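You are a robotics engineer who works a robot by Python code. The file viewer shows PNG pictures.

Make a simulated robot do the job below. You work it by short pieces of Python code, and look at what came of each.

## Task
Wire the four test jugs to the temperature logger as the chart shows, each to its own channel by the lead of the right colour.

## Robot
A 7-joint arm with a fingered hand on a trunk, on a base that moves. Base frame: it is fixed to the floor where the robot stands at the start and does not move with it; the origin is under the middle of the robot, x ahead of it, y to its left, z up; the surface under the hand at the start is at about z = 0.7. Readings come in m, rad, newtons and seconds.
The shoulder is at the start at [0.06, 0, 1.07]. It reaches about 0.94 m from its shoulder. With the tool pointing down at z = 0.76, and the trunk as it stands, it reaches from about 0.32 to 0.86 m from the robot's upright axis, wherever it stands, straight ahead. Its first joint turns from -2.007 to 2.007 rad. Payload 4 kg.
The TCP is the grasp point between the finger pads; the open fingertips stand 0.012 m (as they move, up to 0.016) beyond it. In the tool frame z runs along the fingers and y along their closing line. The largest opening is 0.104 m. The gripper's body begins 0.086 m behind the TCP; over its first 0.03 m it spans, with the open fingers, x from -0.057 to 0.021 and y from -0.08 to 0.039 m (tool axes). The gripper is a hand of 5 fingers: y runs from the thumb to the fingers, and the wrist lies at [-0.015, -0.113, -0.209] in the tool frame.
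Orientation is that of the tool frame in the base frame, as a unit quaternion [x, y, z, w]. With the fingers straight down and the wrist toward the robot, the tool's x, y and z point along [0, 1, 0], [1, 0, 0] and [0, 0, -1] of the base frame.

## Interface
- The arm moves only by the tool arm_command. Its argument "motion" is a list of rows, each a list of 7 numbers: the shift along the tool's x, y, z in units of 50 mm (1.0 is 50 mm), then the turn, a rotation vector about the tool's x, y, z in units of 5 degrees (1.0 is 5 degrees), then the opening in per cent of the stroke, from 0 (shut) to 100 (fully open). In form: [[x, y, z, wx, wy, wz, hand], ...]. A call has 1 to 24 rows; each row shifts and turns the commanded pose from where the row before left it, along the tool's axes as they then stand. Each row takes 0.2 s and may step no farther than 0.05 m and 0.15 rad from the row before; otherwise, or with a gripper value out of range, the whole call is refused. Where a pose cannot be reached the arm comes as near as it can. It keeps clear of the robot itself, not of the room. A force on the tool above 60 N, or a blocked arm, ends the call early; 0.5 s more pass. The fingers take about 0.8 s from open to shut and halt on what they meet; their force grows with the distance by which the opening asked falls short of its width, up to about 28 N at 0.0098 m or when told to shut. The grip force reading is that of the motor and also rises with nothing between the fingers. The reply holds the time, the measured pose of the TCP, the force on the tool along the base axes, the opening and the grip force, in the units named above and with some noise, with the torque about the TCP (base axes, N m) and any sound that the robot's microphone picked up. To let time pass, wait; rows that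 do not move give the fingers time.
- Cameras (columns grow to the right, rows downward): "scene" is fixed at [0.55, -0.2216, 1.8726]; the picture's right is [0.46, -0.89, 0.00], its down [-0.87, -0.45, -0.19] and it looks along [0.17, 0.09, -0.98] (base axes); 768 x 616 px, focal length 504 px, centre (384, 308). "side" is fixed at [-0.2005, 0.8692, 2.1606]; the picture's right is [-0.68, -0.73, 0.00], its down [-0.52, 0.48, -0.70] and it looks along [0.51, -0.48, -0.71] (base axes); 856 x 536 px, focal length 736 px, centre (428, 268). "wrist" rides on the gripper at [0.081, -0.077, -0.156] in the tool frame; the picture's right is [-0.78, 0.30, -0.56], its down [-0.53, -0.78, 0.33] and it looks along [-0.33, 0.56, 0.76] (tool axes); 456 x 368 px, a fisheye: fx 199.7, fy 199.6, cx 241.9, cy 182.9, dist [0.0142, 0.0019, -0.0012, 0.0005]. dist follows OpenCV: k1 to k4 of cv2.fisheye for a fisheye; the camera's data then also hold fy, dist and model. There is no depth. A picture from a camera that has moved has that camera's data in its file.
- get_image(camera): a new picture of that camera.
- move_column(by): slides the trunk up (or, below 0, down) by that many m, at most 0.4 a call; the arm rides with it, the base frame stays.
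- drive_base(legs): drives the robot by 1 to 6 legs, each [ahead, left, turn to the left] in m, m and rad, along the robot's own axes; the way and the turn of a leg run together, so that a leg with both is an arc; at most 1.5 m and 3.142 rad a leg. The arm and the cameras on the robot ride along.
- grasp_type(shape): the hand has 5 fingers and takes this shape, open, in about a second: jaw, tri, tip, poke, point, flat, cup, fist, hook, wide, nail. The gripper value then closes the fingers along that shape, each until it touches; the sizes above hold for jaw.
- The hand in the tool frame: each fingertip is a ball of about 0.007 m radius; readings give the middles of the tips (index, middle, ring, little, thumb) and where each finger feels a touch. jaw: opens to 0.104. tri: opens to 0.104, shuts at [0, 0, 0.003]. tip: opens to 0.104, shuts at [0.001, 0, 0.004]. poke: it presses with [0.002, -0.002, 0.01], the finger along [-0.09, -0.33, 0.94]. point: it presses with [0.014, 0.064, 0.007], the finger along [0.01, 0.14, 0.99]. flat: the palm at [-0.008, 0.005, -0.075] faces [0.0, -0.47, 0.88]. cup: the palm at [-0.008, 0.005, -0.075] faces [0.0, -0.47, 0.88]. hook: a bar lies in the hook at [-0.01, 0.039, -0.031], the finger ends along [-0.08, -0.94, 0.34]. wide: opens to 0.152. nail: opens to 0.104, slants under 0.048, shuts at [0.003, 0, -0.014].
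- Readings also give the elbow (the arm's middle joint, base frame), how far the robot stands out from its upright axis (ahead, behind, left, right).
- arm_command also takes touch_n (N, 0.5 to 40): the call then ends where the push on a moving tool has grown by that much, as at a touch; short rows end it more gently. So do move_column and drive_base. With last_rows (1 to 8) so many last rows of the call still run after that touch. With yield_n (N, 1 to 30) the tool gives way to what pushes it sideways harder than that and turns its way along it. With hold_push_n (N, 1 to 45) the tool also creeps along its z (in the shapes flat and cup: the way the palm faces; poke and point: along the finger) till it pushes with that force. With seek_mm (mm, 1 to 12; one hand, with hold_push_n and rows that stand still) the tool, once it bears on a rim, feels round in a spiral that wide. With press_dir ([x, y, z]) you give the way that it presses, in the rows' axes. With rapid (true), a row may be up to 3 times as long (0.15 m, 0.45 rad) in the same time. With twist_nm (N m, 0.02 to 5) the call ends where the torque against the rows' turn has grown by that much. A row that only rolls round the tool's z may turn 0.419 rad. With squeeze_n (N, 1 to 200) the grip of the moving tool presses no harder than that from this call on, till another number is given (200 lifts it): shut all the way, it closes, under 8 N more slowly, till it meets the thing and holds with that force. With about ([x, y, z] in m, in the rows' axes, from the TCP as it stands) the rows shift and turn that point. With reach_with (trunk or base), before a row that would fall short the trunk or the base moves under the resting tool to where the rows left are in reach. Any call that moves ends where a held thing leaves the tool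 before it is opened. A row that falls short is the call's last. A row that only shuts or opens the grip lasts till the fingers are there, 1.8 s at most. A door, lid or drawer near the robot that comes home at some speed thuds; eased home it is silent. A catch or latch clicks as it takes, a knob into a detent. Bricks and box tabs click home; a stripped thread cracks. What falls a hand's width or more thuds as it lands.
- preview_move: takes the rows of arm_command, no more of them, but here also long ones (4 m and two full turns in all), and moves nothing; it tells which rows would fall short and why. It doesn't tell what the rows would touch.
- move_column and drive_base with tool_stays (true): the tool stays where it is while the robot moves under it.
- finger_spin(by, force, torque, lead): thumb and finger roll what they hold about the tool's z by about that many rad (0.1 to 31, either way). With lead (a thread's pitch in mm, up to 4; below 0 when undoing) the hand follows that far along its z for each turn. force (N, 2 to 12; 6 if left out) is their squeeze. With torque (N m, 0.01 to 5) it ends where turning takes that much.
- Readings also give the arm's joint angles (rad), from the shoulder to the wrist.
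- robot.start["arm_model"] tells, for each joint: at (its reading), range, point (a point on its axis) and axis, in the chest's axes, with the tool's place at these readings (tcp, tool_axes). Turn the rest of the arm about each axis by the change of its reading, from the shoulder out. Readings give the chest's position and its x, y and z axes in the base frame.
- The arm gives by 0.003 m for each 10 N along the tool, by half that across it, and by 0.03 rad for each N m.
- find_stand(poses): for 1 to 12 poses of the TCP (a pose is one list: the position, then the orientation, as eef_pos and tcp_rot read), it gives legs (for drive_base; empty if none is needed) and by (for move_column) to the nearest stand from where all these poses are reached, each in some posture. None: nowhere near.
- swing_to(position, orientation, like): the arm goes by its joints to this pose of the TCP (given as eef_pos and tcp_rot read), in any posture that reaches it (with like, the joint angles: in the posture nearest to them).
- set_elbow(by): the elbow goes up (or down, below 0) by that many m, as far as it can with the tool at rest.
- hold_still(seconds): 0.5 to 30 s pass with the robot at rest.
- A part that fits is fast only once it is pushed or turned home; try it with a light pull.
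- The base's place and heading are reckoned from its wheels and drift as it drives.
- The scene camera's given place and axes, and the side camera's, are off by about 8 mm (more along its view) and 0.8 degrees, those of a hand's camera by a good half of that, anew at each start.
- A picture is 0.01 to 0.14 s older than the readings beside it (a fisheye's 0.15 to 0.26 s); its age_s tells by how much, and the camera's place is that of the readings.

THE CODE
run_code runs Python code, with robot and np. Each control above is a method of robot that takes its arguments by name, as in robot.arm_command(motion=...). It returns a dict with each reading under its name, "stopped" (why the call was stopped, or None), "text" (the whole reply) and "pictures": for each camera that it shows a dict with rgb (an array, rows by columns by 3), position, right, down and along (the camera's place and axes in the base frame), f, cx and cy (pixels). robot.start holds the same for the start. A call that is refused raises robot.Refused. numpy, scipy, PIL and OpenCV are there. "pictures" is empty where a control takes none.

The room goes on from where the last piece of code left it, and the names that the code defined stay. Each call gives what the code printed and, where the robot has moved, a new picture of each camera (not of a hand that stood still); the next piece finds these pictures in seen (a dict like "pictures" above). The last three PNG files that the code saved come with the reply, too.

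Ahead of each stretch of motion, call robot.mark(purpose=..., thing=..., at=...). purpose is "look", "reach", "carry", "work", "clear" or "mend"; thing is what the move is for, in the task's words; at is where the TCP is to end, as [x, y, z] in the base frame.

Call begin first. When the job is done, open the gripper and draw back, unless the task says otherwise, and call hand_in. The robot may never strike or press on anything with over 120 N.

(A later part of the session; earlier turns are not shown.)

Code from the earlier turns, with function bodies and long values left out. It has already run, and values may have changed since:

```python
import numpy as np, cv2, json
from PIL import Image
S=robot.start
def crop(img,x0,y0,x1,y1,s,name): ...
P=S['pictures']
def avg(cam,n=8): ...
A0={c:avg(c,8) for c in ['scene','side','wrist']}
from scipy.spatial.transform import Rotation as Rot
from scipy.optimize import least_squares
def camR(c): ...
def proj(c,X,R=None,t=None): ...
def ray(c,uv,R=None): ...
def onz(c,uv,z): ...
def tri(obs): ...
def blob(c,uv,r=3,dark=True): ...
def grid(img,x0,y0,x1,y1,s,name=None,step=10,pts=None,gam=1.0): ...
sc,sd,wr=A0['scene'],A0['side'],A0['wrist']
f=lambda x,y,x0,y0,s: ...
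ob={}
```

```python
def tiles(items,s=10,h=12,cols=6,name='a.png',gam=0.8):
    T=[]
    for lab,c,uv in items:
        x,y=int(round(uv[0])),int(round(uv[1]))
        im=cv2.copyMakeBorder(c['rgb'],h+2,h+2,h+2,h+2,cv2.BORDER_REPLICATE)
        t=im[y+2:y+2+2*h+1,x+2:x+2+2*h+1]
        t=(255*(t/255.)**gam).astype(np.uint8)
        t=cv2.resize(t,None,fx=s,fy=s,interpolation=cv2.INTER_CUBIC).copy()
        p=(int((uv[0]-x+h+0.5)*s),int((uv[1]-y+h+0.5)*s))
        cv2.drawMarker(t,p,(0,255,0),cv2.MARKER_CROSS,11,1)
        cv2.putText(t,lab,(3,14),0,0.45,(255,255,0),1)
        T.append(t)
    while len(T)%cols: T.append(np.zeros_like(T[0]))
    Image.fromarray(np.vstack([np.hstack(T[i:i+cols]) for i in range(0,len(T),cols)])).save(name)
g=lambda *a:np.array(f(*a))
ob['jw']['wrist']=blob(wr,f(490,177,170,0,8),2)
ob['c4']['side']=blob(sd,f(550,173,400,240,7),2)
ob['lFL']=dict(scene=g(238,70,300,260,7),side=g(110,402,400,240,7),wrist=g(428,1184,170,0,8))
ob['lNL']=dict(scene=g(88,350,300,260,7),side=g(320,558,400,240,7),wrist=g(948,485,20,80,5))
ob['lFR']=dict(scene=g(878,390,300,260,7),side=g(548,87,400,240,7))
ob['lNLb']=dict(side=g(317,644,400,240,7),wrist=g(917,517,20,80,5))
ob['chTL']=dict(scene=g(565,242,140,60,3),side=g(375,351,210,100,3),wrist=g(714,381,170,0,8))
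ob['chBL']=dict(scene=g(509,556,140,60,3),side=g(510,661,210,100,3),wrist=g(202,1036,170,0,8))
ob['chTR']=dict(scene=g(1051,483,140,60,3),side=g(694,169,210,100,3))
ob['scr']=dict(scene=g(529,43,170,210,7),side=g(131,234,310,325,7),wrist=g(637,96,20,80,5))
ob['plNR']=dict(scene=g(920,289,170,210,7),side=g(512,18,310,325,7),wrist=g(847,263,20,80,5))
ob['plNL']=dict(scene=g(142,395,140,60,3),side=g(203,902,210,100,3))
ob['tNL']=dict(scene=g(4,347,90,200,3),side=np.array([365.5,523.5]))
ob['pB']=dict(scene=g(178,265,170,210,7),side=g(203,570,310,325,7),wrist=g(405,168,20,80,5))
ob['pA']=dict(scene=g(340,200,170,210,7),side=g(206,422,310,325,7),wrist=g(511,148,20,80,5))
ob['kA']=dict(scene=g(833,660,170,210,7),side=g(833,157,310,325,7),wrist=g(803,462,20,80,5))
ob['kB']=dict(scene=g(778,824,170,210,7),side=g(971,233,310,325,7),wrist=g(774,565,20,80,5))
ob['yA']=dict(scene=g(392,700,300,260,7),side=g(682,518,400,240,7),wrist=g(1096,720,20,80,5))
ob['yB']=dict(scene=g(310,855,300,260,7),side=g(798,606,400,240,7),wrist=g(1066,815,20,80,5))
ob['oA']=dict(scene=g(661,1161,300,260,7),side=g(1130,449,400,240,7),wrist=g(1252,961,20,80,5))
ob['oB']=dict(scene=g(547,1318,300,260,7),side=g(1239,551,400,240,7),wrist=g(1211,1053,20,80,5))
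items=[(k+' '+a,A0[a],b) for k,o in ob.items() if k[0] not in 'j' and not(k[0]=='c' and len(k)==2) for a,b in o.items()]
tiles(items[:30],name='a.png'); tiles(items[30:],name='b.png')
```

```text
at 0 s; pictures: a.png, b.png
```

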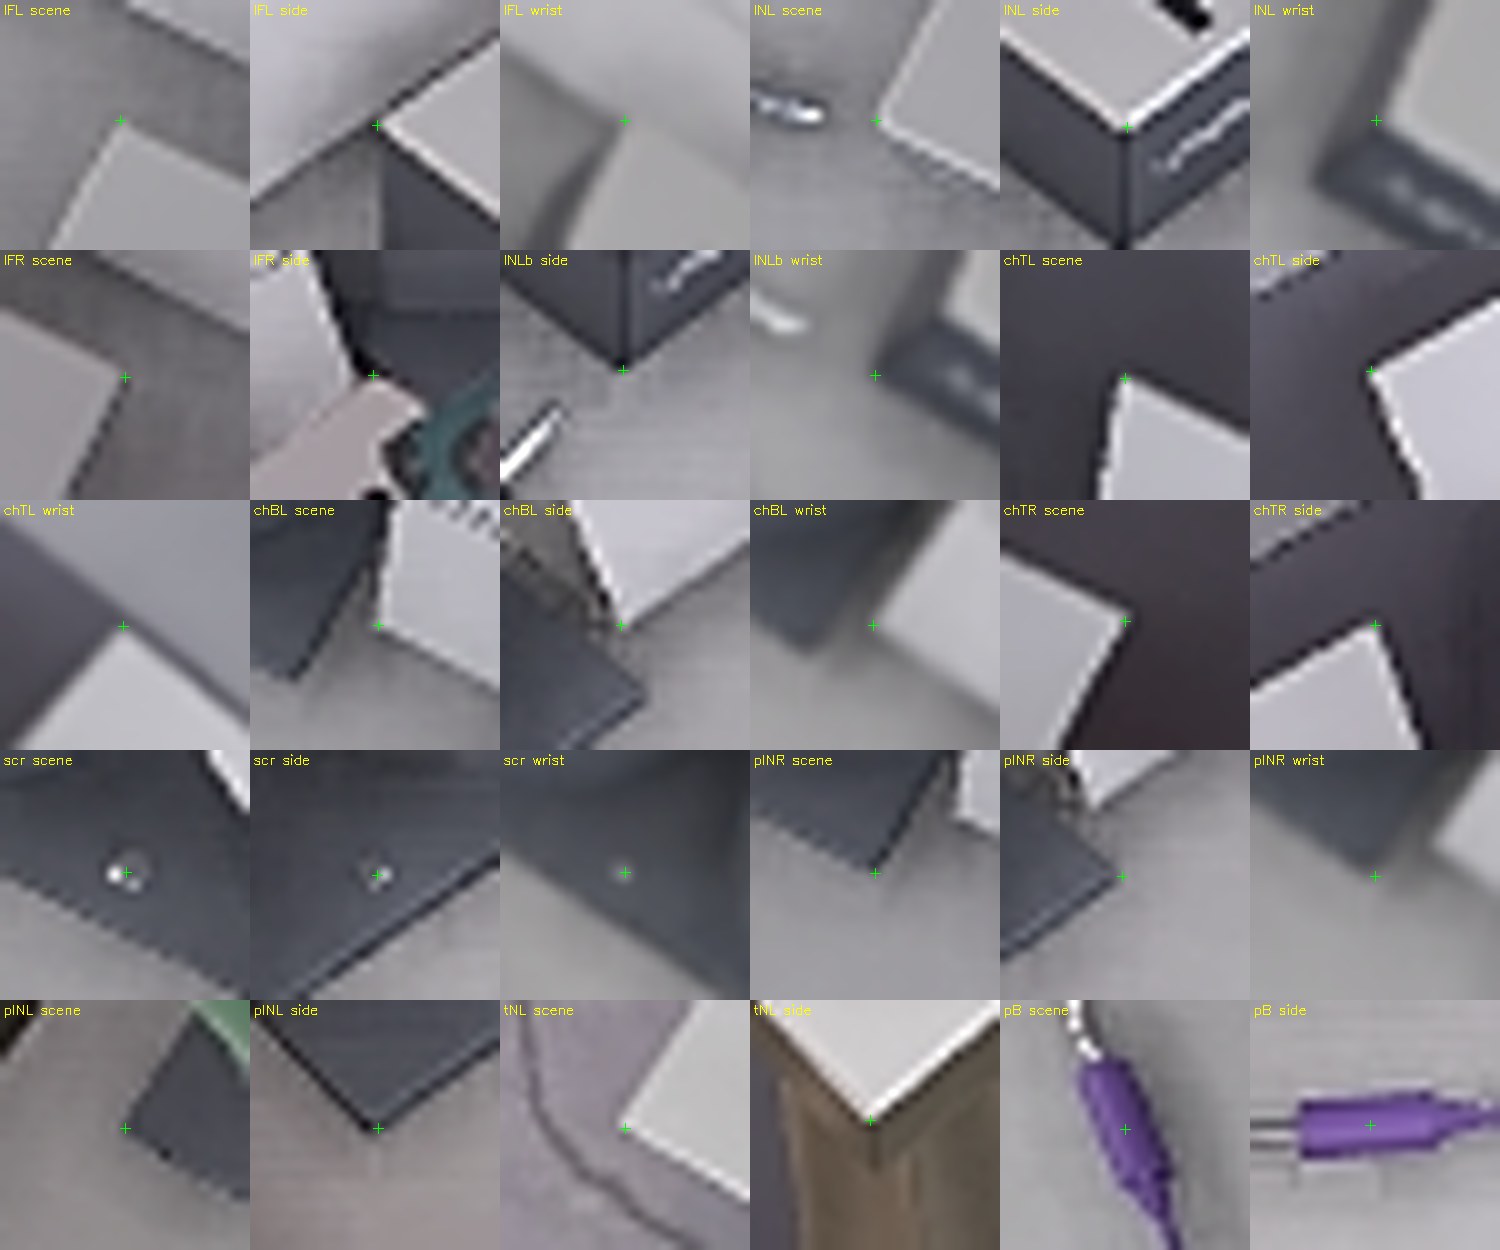

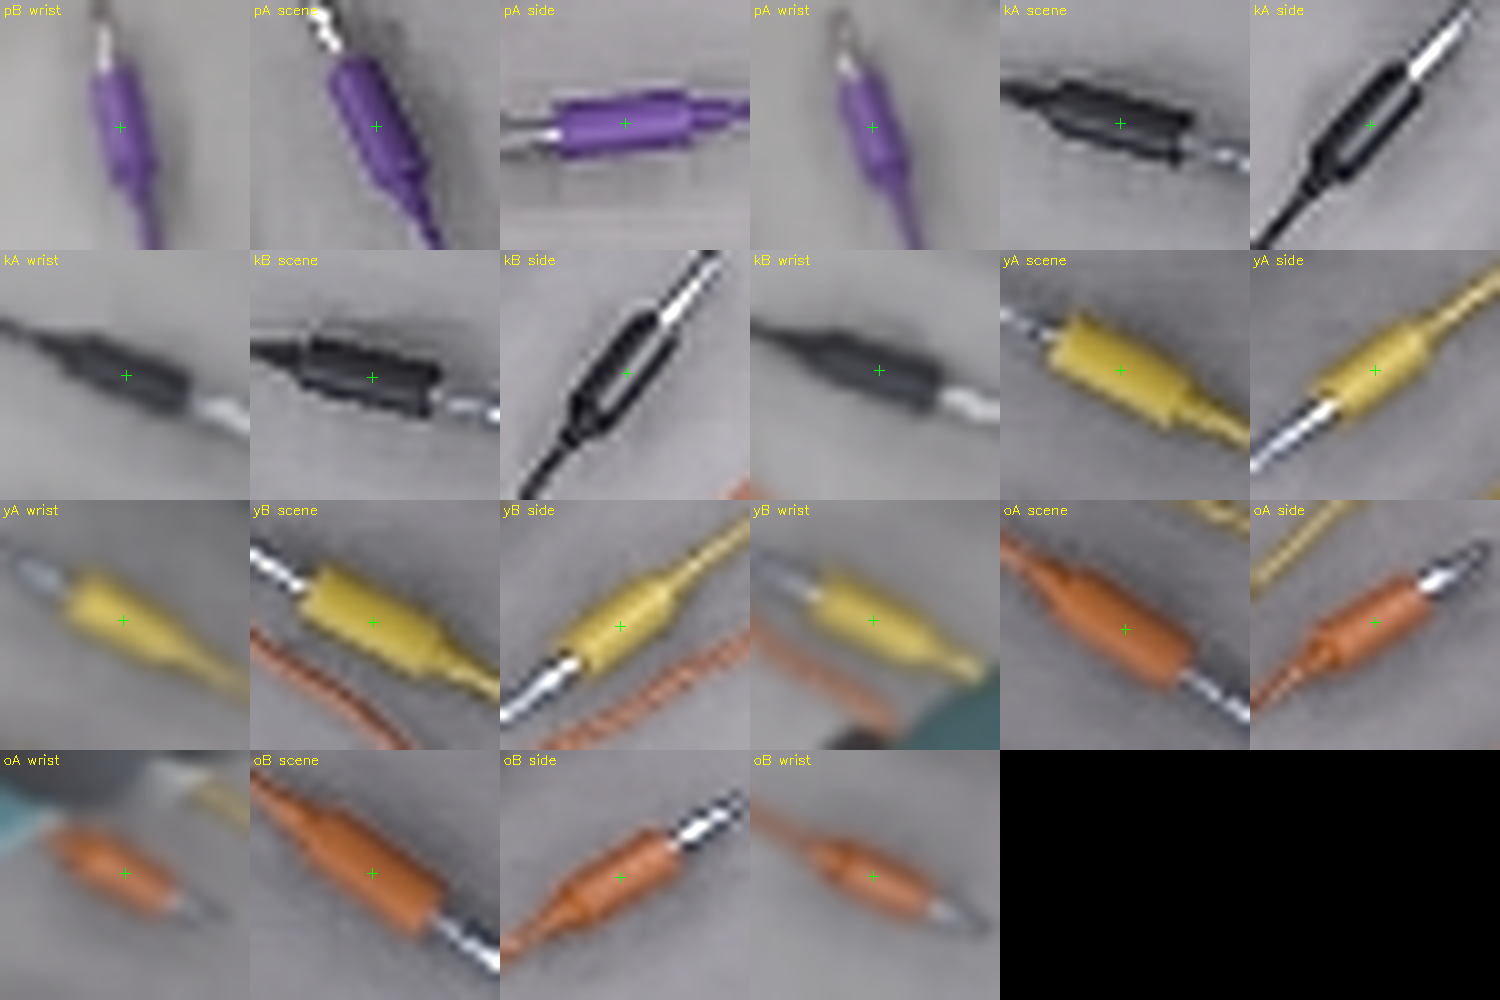

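```python
ob['lNL']['wrist']=ob['lNL']['wrist']+[0.3,0.8]
ob['lNL']['side']=ob['lNL']['side']+[-0.3,0.4]
ob['lFL']['side']=ob['lFL']['side']+[0.4,-0.1]
VIEWS={'scene':('scene',sc),'side':('side',sd),'wrist':('wrist',wr)}
def corr(c,x):
    R=camR(c); R2=R@Rot.from_rotvec(x[3:6]).as_matrix(); t=c['position']+R@x[:3]
    q=dict(c); q['position']=t; q['right'],q['down'],q['along']=R2[:,0],R2[:,1],R2[:,2]
    return q
CAL={k:np.zeros(6) for k in ['scene','side','wrist']}
PRI={'scene':[.006,.006,.010]+[0.010]*3,'side':[.006,.006,.010]+[0.010]*3,'wrist':[.0035,.0035,.005]+[0.006]*3}
SAMEZ=[(['c1','c2','c3','c4','lFL','lNL','lFR'],0.0003),(['jg','jw','jr','jb'],0.0005),(['pA','pB','kA','kB','yA','yB','oA','oB'],0.0007),(['lNLb','tNL'],0.001),(['chTL','chTR'],0.001)]
FIX=[]  # (view, known 3d point, uv, sigma)
def sig(k): return 0.25 if (k[0] in 'cj' and len(k)==2) else 0.5
def BA(verbose=True):
    global PT
    keys=[k for k in ob if len(ob[k])>=2]
    X0=np.array([tri([(corr(VIEWS[v][1],CAL[VIEWS[v][0]]),uv) for v,uv in ob[k].items()])[0] for k in keys])
    cams=list(CAL); wv=[v for v in VIEWS if VIEWS[v][0]=='wrist']
    n0=18+6*len(wv)
    def build(x):
        C={}
        for v,(t,c) in VIEWS.items():
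            i=cams.index(t); e=x[6*i:6*i+6].copy()
            if t=='wrist': j=wv.index(v); e=e+x[18+6*j:24+6*j]
            C[v]=corr(c,e)
        return C
    def res(x,det=False):
        C=build(x); X=x[n0:].reshape(-1,3); r=[]; D={}
        for v in C:
            idx=[i for i,k in enumerate(keys) if v in ob[k]]
            if not idx: continue
            p=proj(C[v],X[idx])
            for i,pp in zip(idx,p):
                e=pp-ob[keys[i]][v]; r+=list(e/sig(keys[i])); D[(keys[i],v)]=e
        for v,Xk,uv,s in FIX:
            e=proj(C[v],Xk)[0]-uv; r+=list(e/s); D[('fix%d'%len(D),v)]=e
        for i,t in enumerate(cams): r+=list(x[6*i:6*i+6]/PRI[t])
        for j in range(len(wv)): r+=list(x[18+6*j:24+6*j]/np.array([.0004]*3+[.0012]*3))
        for ks,s in SAMEZ:
            z=np.array([X[keys.index(k),2] for k in ks if k in keys]); r+=list((z-z.mean())/s)
        return D if det else np.array(r)
    x0=np.concatenate([np.concatenate([CAL[t] for t in cams]),np.zeros(6*len(wv)),X0.ravel()])
    s=least_squares(res,x0,x_scale=0.001,loss='soft_l1',f_scale=2.0)
    for i,t in enumerate(cams): CAL[t]=s.x[6*i:6*i+6]
    cov=np.linalg.inv(s.jac.T@s.jac); sdv=np.sqrt(np.diag(cov))
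    PT={k:s.x[n0+3*i:n0+3*i+3] for i,k in enumerate(keys)}
    if verbose:
        for t in cams: print(t,np.round(CAL[t][:3]*1000,1),np.round(np.degrees(CAL[t][3:]),2))
        for i,k in enumerate(keys): print(k,np.round(PT[k],4),np.round(sdv[n0+3*i:n0+3*i+3]*1000,1))
        D=res(s.x,True); print('rms',np.sqrt(np.mean([e@e for e in D.values()])),{k:np.round(e,1) for k,e in D.items() if np.linalg.norm(e)>0.8})
    return build(s.x)
C=BA()
R0=Rot.from_quat(S['tcp_rot']).as_matrix(); p0=np.array(S['eef_pos'])
tips=p0+np.array(S['fingertips'])@R0.T
a=grid(sd['rgb'],470,240,540,320,9,pts=proj(C['side'],np.vstack([tips,wr['position']])))
b=grid(sc['rgb'],220,310,290,390,9,pts=proj(C['scene'],tips))
Image.fromarray(np.hstack([a,b])).save('a.png')
grid(wr['rgb'],200,140,330,300,7,'b.png',pts=proj(C['wrist'],tips))
print(proj(C['scene'],wr['position']))
```

```text
scene [ -0.7  -1.8 -14.5] [-0.02 -0.07 -1.04]
side [-0.  -2.6  6.4] [ 0.04 -0.25 -0.18]
wrist [-1.5  1.1  1. ] [-0.25 -0.05  0.39]
c1 [ 0.7351 -0.0104  0.7571] [5.1 4.  6. ]
c2 [ 0.7367 -0.0651  0.7571] [5.2 4.2 6. ]
c3 [ 0.7382 -0.1196  0.7571] [5.2 4.4 6. ]
c4 [ 0.74   -0.1744  0.7571] [5.3 4.6 6. ]
jg [0.8566 0.3795 1.0092] [5.3 4.3 5. ]
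jw [0.8605 0.209  1.0093] [5.2 3.9 5. ]
jr [ 0.8676 -0.3277  1.0091] [5.7 5.3 5. ]
jb [ 0.8661 -0.4956  1.0091] [6.1 6.3 5. ]
lFL [0.7654 0.0273 0.757 ] [5.3 4.1 6. ]
lNL [0.6593 0.0241 0.7569] [4.8 3.9 6. ]
lFR [ 0.773  -0.2089  0.757 ] [5.6 4.9 6. ]
lNLb [0.6648 0.0201 0.7007] [5.6 4.3 6.8]
chTL [0.9525 0.1221 0.9659] [5.8 4.2 5.4]
chBL [0.8021 0.1206 0.7068] [5.6 4.1 6.7]
chTR [ 0.955  -0.2363  0.9659] [6.2 5.1 5.4]
scr [0.7906 0.2947 0.7117] [5.6 4.1 6.6]
plNR [0.779  0.1302 0.7071] [5.5 4.  6.7]
plNL [0.7757 0.4572 0.7082] [5.9 4.5 6.8]
tNL [0.4025 0.4931 0.7004] [4.9 4.4 6.7]
pB [0.663  0.3611 0.7106] [5.2 4.1 6.3]
pA [0.7101 0.3239 0.7107] [5.3 4.1 6.3]
kA [0.6504 0.0895 0.7107] [5.  3.8 6.3]
kB [0.5929 0.0767 0.7107] [4.7 3.8 6.3]
yA [ 0.6108 -0.1159  0.7108] [4.9 4.4 6.3]
yB [ 0.5532 -0.117   0.7108] [4.7 4.3 6.2]
oA [ 0.5215 -0.2654  0.7107] [4.9 5.  6.2]
oB [ 0.4609 -0.2559  0.7106] [4.7 5.  6.2]
rms 0.3133792300679701 {('lNL', 'scene'): array([-0.8,  0.4]), ('lFL', 'wrist'): array([ 0.7, -0.8]), ('lNL', 'wrist'): array([ 0.5, -0.7])}
[[121.34270085 381.66528105]]
at 0 s; pictures: a.png, b.png
```

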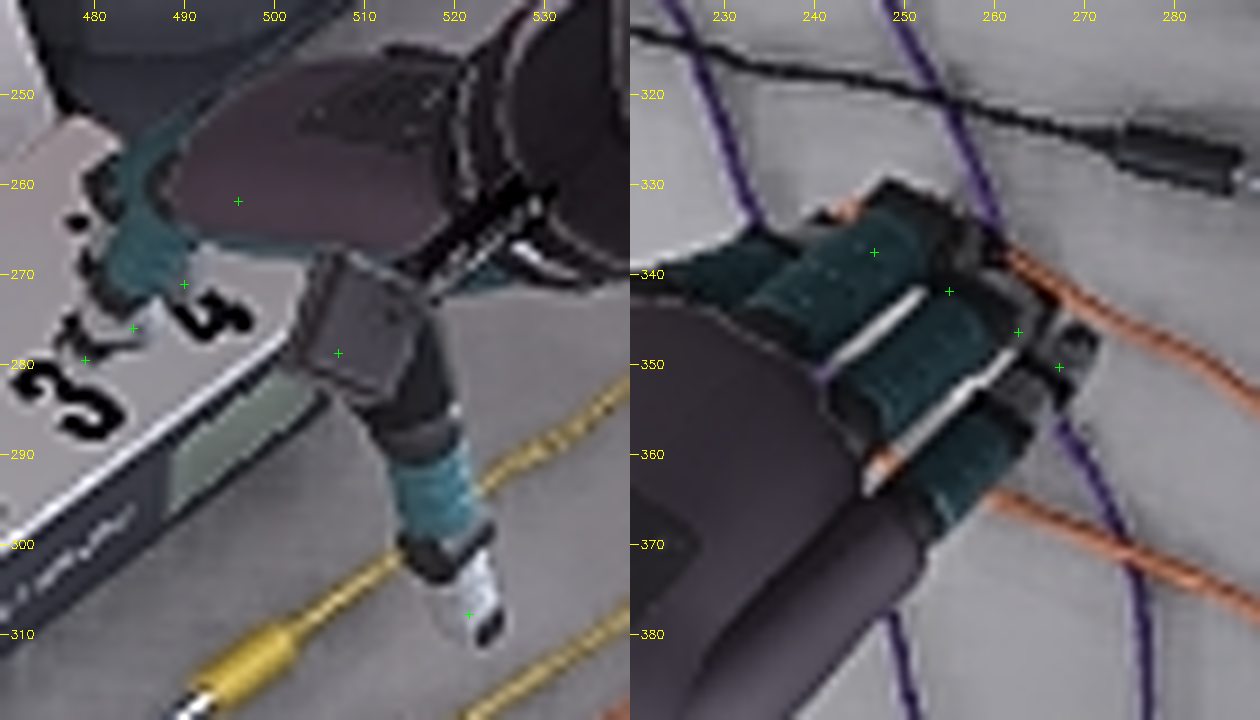

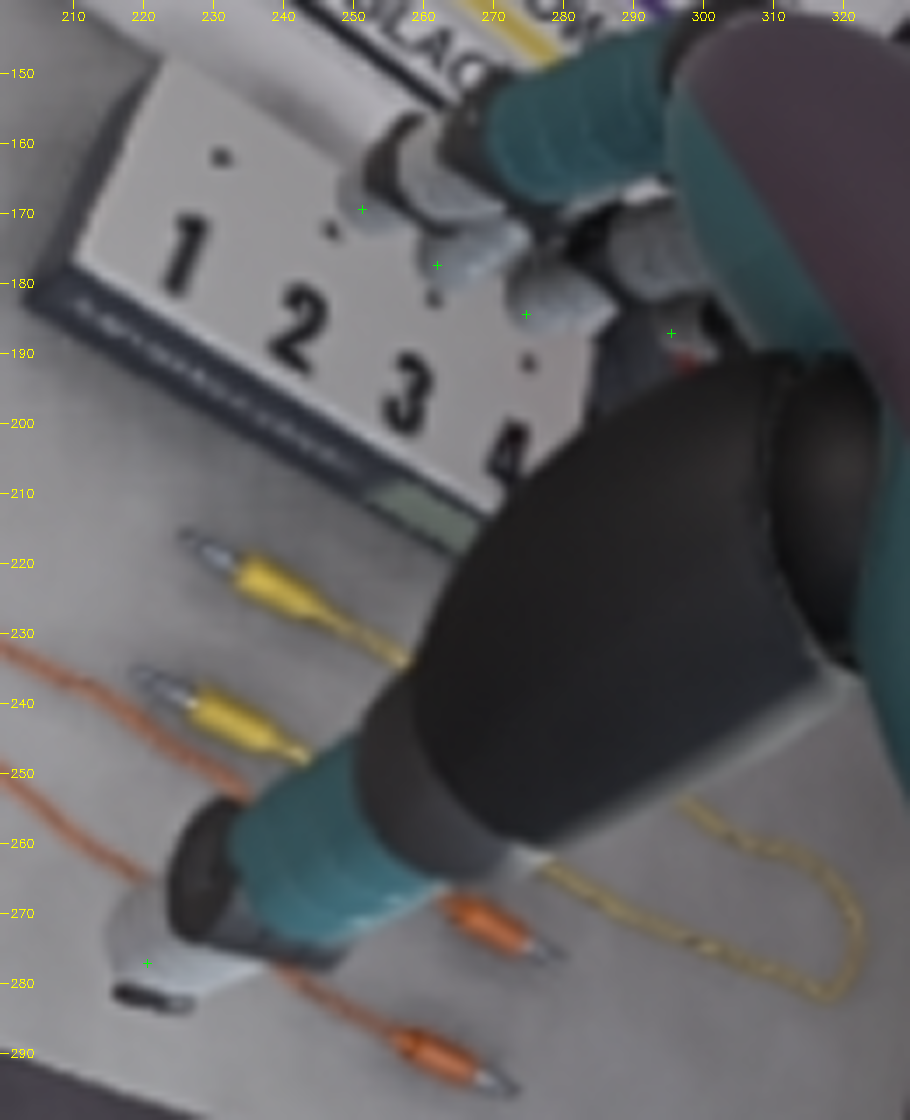

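```python
robot.mark(purpose="reach",thing="yellow lead's plug",at=[0.611,-0.116,0.715])
r=robot.grasp_type(shape='tip')
print(r['text'])
A1={c:avg(c,4) for c in ['scene','side','wrist']}
a=grid(A1['side']['rgb'],470,235,560,325,8,gam=0.7)
b=grid(A1['scene']['rgb'],200,315,290,405,8,gam=0.7)
Image.fromarray(np.hstack([a,b])).save('a.png')
grid(A1['wrist']['rgb'],190,120,400,320,6,'b.png',gam=0.7)
```

```text
clock: 0.9
eef_pos: [0.4785, 0.039, 1.0129]
tcp_rot: [0.707, 0.707, -0.001, -0.001]
contact_force: [0.4, -0.3, 0.1]
torque: [0.05, -0.01, 0.02]
finger_gap: 0.1031
grip_force: 0.0
shape: tip
fingertips: [[0.001, 0.0582, 0.0027], [-0.0092, -0.0031, -0.0432], [-0.0252, -0.008, -0.0505], [-0.0371, -0.0091, -0.0558], [-0.0007, -0.0587, 0.0015]]
joint angles: [-0.578, 0.052, -0.515, 2.122, -0.056, 0.33, 0.117]
elbow: [0.073, 0.0068, 1.4198]
trunk travel left (down, up): [-0.65, 0.34]
robot x, y, heading: [-0.0008, -0.0009, 0.002]
stands out: [0.545, 0.276, 0.276, 0.276]
chest position: [0.0013, 0.0004, 1.0703]
chest axes: [[1.0, 0.0, -0.0008], [0.0, 1.0, -0.0007], [0.0008, 0.0007, 1.0]]
at 1 s; pictures: scene, wrist, side, a.png, b.png
```

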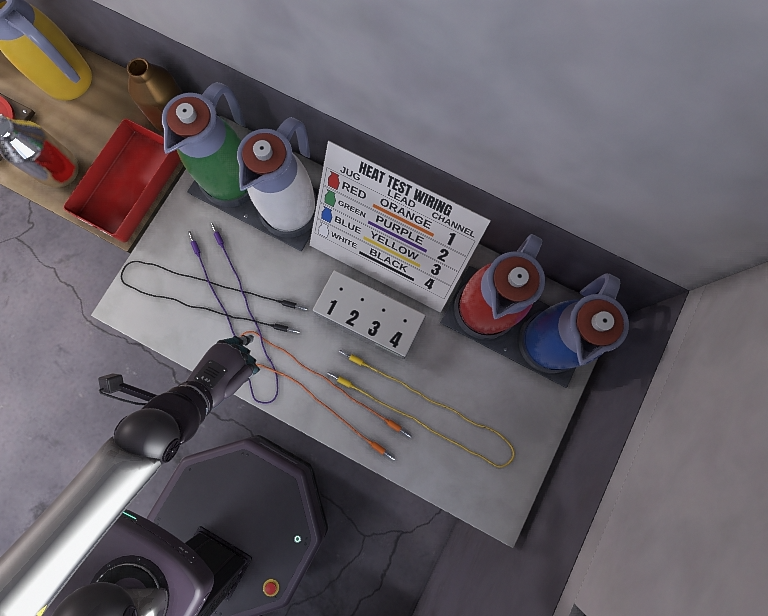

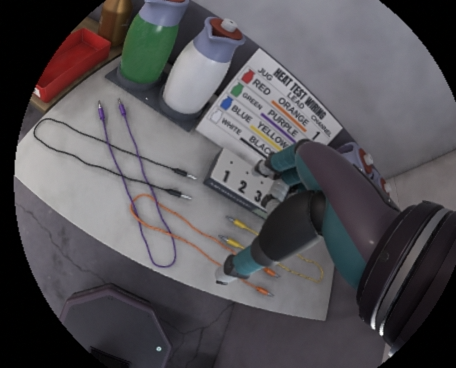

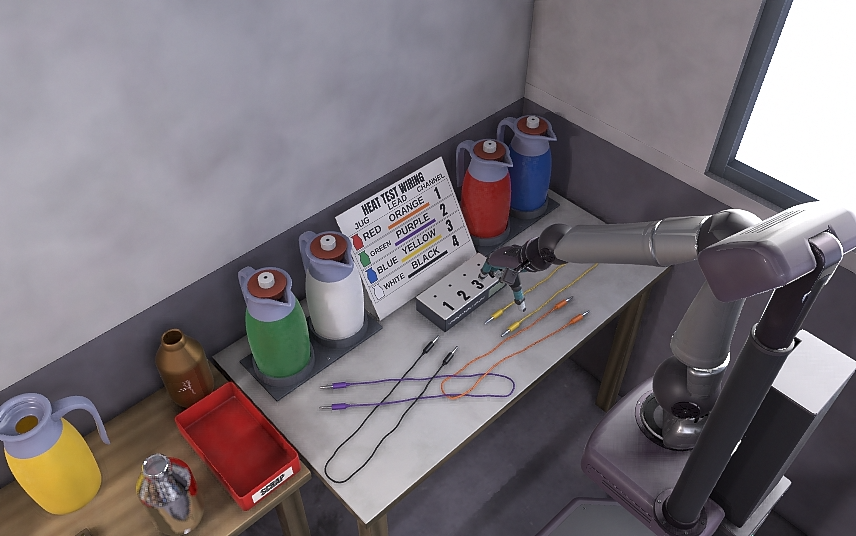

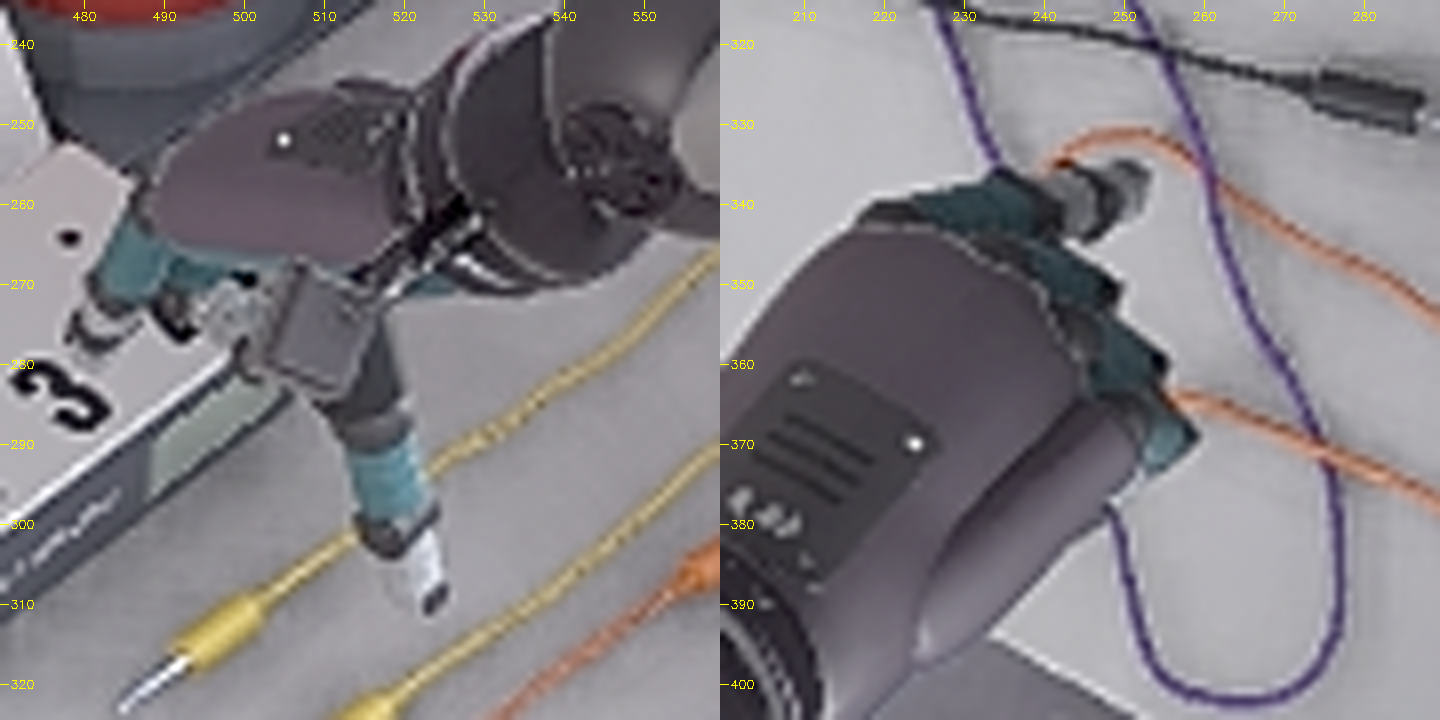

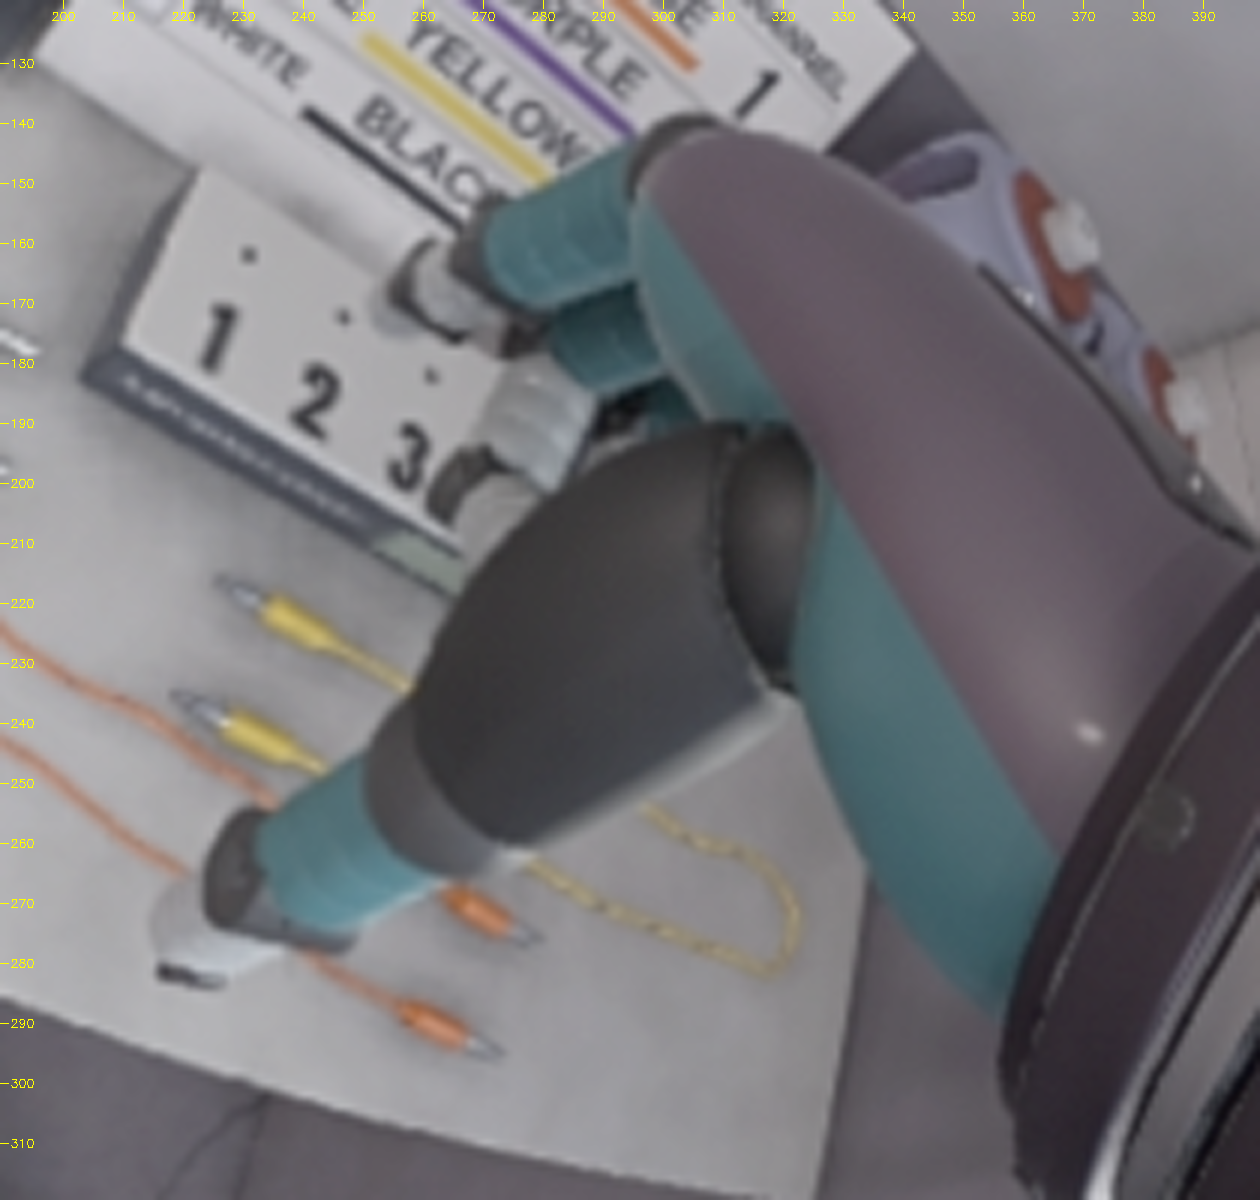

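```python
AM=S['arm_model']; Q0=np.array(AM['at']); RNG=np.array(AM['range']); JP=np.array(AM['point']); JA=np.array(AM['axis']); JA/=np.linalg.norm(JA,axis=1)[:,None]
TA=np.array(AM['tool_axes']).T; TP=np.array(AM['tcp'])
def fk(q,chest):
    R=np.eye(3); t=np.zeros(3); pts=[]
    for i in range(7):
        pts.append(R@JP[i]+t+chest)
        Ri=Rot.from_rotvec(JA[i]*(q[i]-Q0[i])).as_matrix(); ti=JP[i]-Ri@JP[i]
        t=R@ti+t; R=R@Ri
    return R@TP+t+chest,R@TA,pts
def ik(p,R,q0,chest,w=0.003):
    def res(q):
        pp,RR,_=fk(q,chest)
        return np.concatenate([pp-p,0.2*Rot.from_matrix(RR@R.T).as_rotvec(),w*(q-q0)])
    s=least_squares(res,np.clip(q0,RNG[:,0]+1e-3,RNG[:,1]-1e-3),bounds=(RNG[:,0],RNG[:,1]))
    return s.x,np.linalg.norm(s.fun[:6])
Z=np.array([0,0,1.])
def Rpick(d,a,sgn=1):
    d=np.array([d[0],d[1],0.]); d/=np.linalg.norm(d); a=np.radians(a)
    z=-Z*np.cos(a)+d*np.sin(a); x=sgn*(d*np.cos(a)+Z*np.sin(a)); return np.stack([x,np.cross(z,x),z],1)
def Rins(hdeg,a,sgn=1):
    h=np.array([np.cos(np.radians(hdeg)),np.sin(np.radians(hdeg)),0]); a=np.radians(a)
    z=h*np.cos(a)-Z*np.sin(a); x=sgn*(-Z*np.cos(a)-h*np.sin(a)); return np.stack([x,np.cross(z,x),z],1)
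pl={'yA':[(272,637),(350,678),(435,722)],'yB':[(190,790),(267,833),(353,877)],'oA':[(780,1243),(703,1188),(620,1135)],'oB':[(668,1400),(590,1347),(505,1290)]}
pl={k:[g(*p,300,260,7) for p in v] for k,v in pl.items()}
pl2={'pB':[(133,147),(161,217),(197,312)],'pA':[(287,85),(320,153),(361,243)],'kA':[(966,697),(880,673),(785,648)],'kB':[(914,857),(823,835),(732,812)]}
pl.update({k:[g(*p,170,210,7) for p in v] for k,v in pl2.items()})
DIR={}
for k,v in pl.items():
    X=np.array([onz(C['scene'],p,0.7105) for p in v]); d=X[0]-X[2]; DIR[k]=d/np.linalg.norm(d)
    print(k,np.round(DIR[k],3),'pin',round(np.linalg.norm(X[0]-X[1]),4),'barrel',round(np.linalg.norm(X[1]-X[2]),4))
def track(pa,Ra,pb,Rb,q,chest,n=8):
    rv=Rot.from_matrix(Rb@Ra.T).as_rotvec(); em=0
    for s in np.linspace(0,1,n+1)[1:]:
        q,e=ik(pa+(pb-pa)*s,Rot.from_rotvec(rv*s).as_matrix()@Ra,q,chest); em=max(em,e)
    return q,em
chest=np.array([0.10,-0.06,1.07])
ps,Rs,_=fk(Q0,chest)
seq=[('yA',PT['yA'],Rpick(DIR['yA'],30)),('c3',PT['c3']+[0,0,.02],Rins(0,30)),('yB',PT['yB'],Rpick(DIR['yB'],30)),('jb',PT['jb']+[0,0,.06],Rins(-55,30)),
('oB',PT['oB'],Rpick(DIR['oB'],30)),('c1',PT['c1']+[0,0,.02],Rins(0,30)),('oA',PT['oA'],Rpick(DIR['oA'],30)),('jr',PT['jr']+[0,0,.06],Rins(-30,30)),
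('kB',PT['kB'],Rpick(DIR['kB'],30)),('c4',PT['c4']+[0,0,.02],Rins(0,30)),('kA',PT['kA'],Rpick(DIR['kA'],30)),('jw',PT['jw']+[0,0,.06],Rins(0,30)),
('pA',PT['pA'],Rpick(DIR['pA'],30)),('c2',PT['c2']+[0,0,.02],Rins(0,30)),('pB',PT['pB'],Rpick(DIR['pB'],30)),('jg',PT['jg']+[0,0,.06],Rins(0,30))]
q=Q0.copy()
for k,p,R in seq:
    q,e=track(ps,Rs,p,R,q,chest); ang=np.degrees(Rot.from_matrix(R@Rs.T).magnitude()); ps,Rs=p,R
    pts=fk(q,chest)[2]
    print(k,np.round(q,2),'err',round(e,4),'turn',round(ang),'elbow',np.round(pts[3],2),'wrist',np.round(p+R@[-0.015,-0.113,-0.209],3))
```

```text
yA [-0.019  1.     0.   ] pin 0.0296 barrel 0.032
yB [-0.014  1.     0.   ] pin 0.0294 barrel 0.0321
oA [-0.086 -0.996  0.   ] pin 0.0303 barrel 0.0318
oB [-0.081 -0.997  0.   ] pin 0.03 barrel 0.0327
pB [0.611 0.792 0.   ] pin 0.0281 barrel 0.0376
pA [0.567 0.824 0.   ] pin 0.0283 barrel 0.0367
kA [ 0.228 -0.974  0.   ] pin 0.0306 barrel 0.0338
kB [ 0.252 -0.968  0.   ] pin 0.0318 barrel 0.032
yA [ 0.51  1.11  0.04  1.84  1.86  0.7  -2.12] err 0.0008 turn 30 elbow [ 0.43 -0.21  1.23] wrist [ 0.5   -0.236  0.884]
c3 [-0.48  1.86 -1.42  1.63  2.86  1.82 -3.  ] err 0.0299 turn 119 elbow [0.46 0.09 0.97] wrist [ 0.565 -0.233  0.895]
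yB [-0.31  1.52 -0.91  1.99  2.37  1.59 -1.76] err 0.003 turn 120 elbow [0.49 0.04 1.09] wrist [ 0.442 -0.236  0.884]
jb [ 0.18  1.41 -1.67  0.85  2.43  0.98 -2.25] err 0.0 turn 95 elbow [ 0.5  -0.12  1.13] wrist [ 0.674 -0.418  1.187]
oB [-0.16  1.22 -0.45  1.66 -0.05  0.97 -3.  ] err 0.1193 turn 152 elbow [ 0.48 -0.01  1.19] wrist [ 0.583 -0.148  0.884]
c1 [ 1.03  1.69  1.14  1.77  0.02 -0.09 -3.  ] err 0.0001 turn 117 elbow [ 0.34 -0.36  1.03] wrist [ 0.562 -0.123  0.895]
oA [ 0.29  1.22  0.13  1.43 -0.64  1.27 -2.63] err 0.0 turn 117 elbow [ 0.47 -0.15  1.19] wrist [ 0.644 -0.158  0.884]
jr [ 0.92  0.93  0.81  1.16  0.48  0.36 -2.48] err 0.0 turn 135 elbow [ 0.33 -0.28  1.28] wrist [ 0.661 -0.339  1.187]
kB [-0.35  1.4   0.3   1.   -0.52  1.6  -2.47] err 0.0 turn 148 elbow [0.48 0.06 1.13] wrist [0.673 0.219 0.884]
c4 [ 1.25  1.64  1.12  1.56 -0.03  0.35 -3.  ] err 0.0 turn 129 elbow [ 0.27 -0.39  1.05] wrist [ 0.566 -0.287  0.895]
kA [-0.36  1.58  0.36  0.58 -0.59  1.81 -2.57] err 0.0001 turn 128 elbow [0.49 0.06 1.07] wrist [0.734 0.23  0.884]
jw [ 0.16  0.86  0.79  1.27  0.07  0.11 -1.94] err 0.0 turn 128 elbow [ 0.42 -0.1   1.3 ] wrist [0.687 0.096 1.187]
pA [-0.14  1.61  1.05  1.3   0.77 -1.14 -0.5 ] err 0.0 turn 142 elbow [ 0.51 -0.01  1.06] wrist [0.55  0.291 0.884]
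c2 [ 0.34  1.11  0.07  1.72 -1.18 -0.96 -0.95] err 0.0 turn 142 elbow [ 0.45 -0.17  1.23] wrist [ 0.563 -0.178  0.895]
pB [-0.24  1.66  1.12  1.3   0.75 -1.3  -0.43] err 0.0 turn 144 elbow [0.5  0.02 1.04] wrist [0.502 0.337 0.884]
jg [-0.57  0.93 -0.02  0.91  0.84  0.21 -2.12] err 0.0002 turn 144 elbow [0.4  0.09 1.28] wrist [0.683 0.267 1.187]
at 1 s; pictures: none, as the robot has not moved
```

```python
robot.mark(purpose="reach",thing="yellow lead's plug",at=[0.611,-0.116,0.715])
r=robot.drive_base(legs=[[0.10,-0.06,0]])
print(r['text'])
LAST=r
```

```text
clock: 2.5
eef_pos: [0.5771, -0.0227, 1.0119]
tcp_rot: [0.708, 0.707, -0.001, -0.001]
contact_force: [-0.4, 0.2, 0.3]
torque: [-0.03, -0.03, 0.01]
finger_gap: 0.1039
grip_force: 0.0
shape: tip
fingertips: [[0.0007, 0.0579, 0.0016], [-0.009, -0.0034, -0.0471], [-0.0244, -0.0073, -0.0547], [-0.0356, -0.0081, -0.0605], [0.0004, -0.0593, 0.002]]
joint angles: [-0.576, 0.054, -0.515, 2.122, -0.051, 0.33, 0.112]
elbow: [0.172, -0.049, 1.4213]
trunk travel left (down, up): [-0.65, 0.34]
robot x, y, heading: [0.1013, -0.0594, -0.002]
stands out: [0.546, 0.276, 0.276, 0.276]
chest position: [0.0996, -0.0584, 1.0698]
chest axes: [[1.0, -0.0011, -0.001], [0.0011, 1.0, -0.0007], [0.001, 0.0007, 1.0]]
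at 2 s; pictures: scene, wrist, side
```

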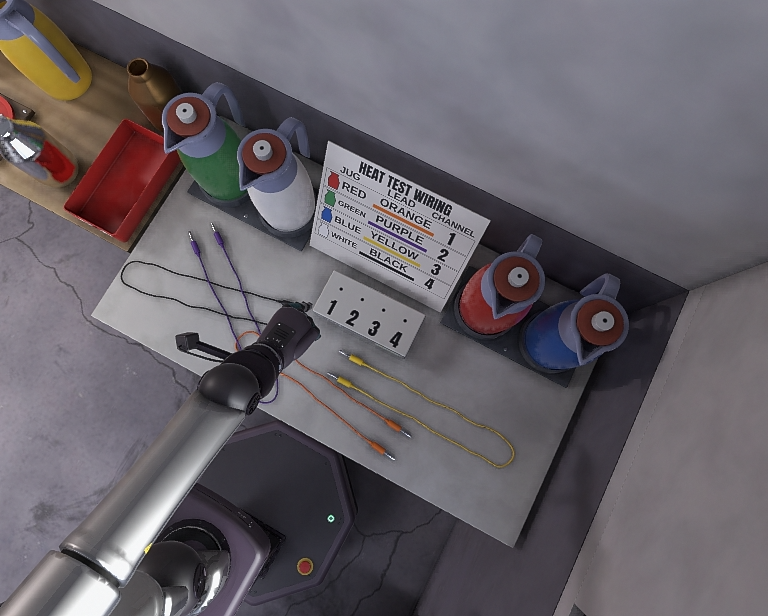

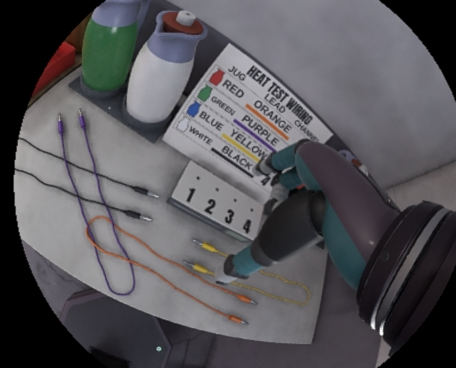

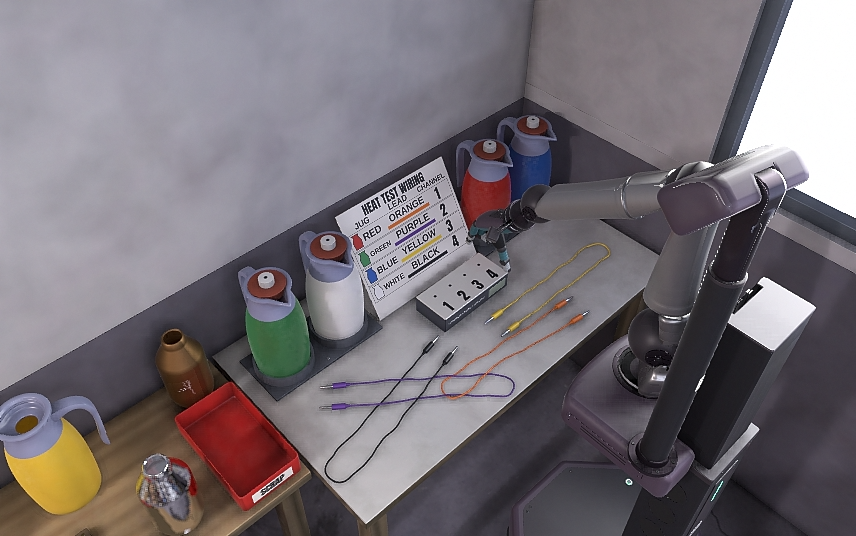

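```python
def avg(cam,n=6):
    ims=[];ps=[]
    for i in range(n):
        p=robot.get_image(camera=cam)['pictures'][cam]
        ims.append(p['rgb'].astype(np.float32)); ps.append(p)
    q=dict(p); q['rgb']=np.clip(np.mean(ims,0)+0.5,0,255).astype(np.uint8); q['fl']=np.mean(ims,0)
    for k in ['position','right','down','along']: q[k]=np.mean([x[k] for x in ps],0)
    q['sd']=np.std([x['position'] for x in ps],0)
    return q
w2=avg('wrist'); print(w2['sd'],w2['position'],seen['wrist']['position'])
def cc(c,t='wrist'): return corr(c,CAL[t])
def show_pred(c,keys,t='wrist',name='a.png',h=12,s=10):
    k=cc(c,t); out={}
    for key in keys:
        uv=proj(k,PT[key])[0]
        if 3<uv[0]<c['rgb'].shape[1]-3 and 3<uv[1]<c['rgb'].shape[0]-3: out[key]=uv
    tiles([('%s %.1f %.1f'%(a,b[0],b[1]),c,b) for a,b in out.items()],name=name,h=h,s=s)
    return out
pr=show_pred(w2,list(PT))
def pose(r): return np.array(r['eef_pos']),Rot.from_quat(r['tcp_rot']).as_matrix()
def rows_from(p,R,poses):
    rows=[]
    for pp,RR,gp in poses:
        rows.append(list(R.T@(pp-p)/0.05)+list(np.degrees(Rot.from_matrix(R.T@RR).as_rotvec())/5)+[float(gp)])
        p,R=pp,RR
    return [[float(x) for x in r] for r in rows]
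p,R=pose(LAST)
for h in [-30,0,20]:
    r=robot.preview_move(motion=rows_from(p,R,[(PT['yA']+[0,0,.05],Rpick(DIR['yA'],30),35),(PT['yA'],Rpick(DIR['yA'],30),35),(PT['yA']+[0,0,.08],Rpick(DIR['yA'],30),35),(PT['c3']+[0,0,.07],Rins(h,30),0),(PT['c3']+[0,0,.02],Rins(h,30),0)]))
    print(h,r['text'])
print(r.keys())
```

```text
[0.0000000e+00 6.9388939e-18 0.0000000e+00] [0.5    0.0576 1.1688] [0.5    0.0576 1.1688]
-30 every row is in reach
fingertips at the last pose, as now bent (base frame): [[0.768, -0.071, 0.777], [0.705, -0.105, 0.81], [0.704, -0.109, 0.828], [0.704, -0.11, 0.84], [0.71, -0.173, 0.778]]
0 every row is in reach
fingertips at the last pose, as now bent (base frame): [[0.739, -0.062, 0.777], [0.702, -0.123, 0.81], [0.703, -0.127, 0.828], [0.703, -0.128, 0.84], [0.74, -0.18, 0.778]]
20 every row is in reach
fingertips at the last pose, as now bent (base frame): [[0.719, -0.066, 0.777], [0.705, -0.136, 0.81], [0.707, -0.139, 0.828], [0.708, -0.14, 0.84], [0.76, -0.176, 0.778]]
dict_keys(['stopped', 'text', 'every row is in reach', 'fingertips at the last pose, as now bent (base frame)', 'pictures'])
at 2 s; pictures: scene, wrist, side, a.png
```

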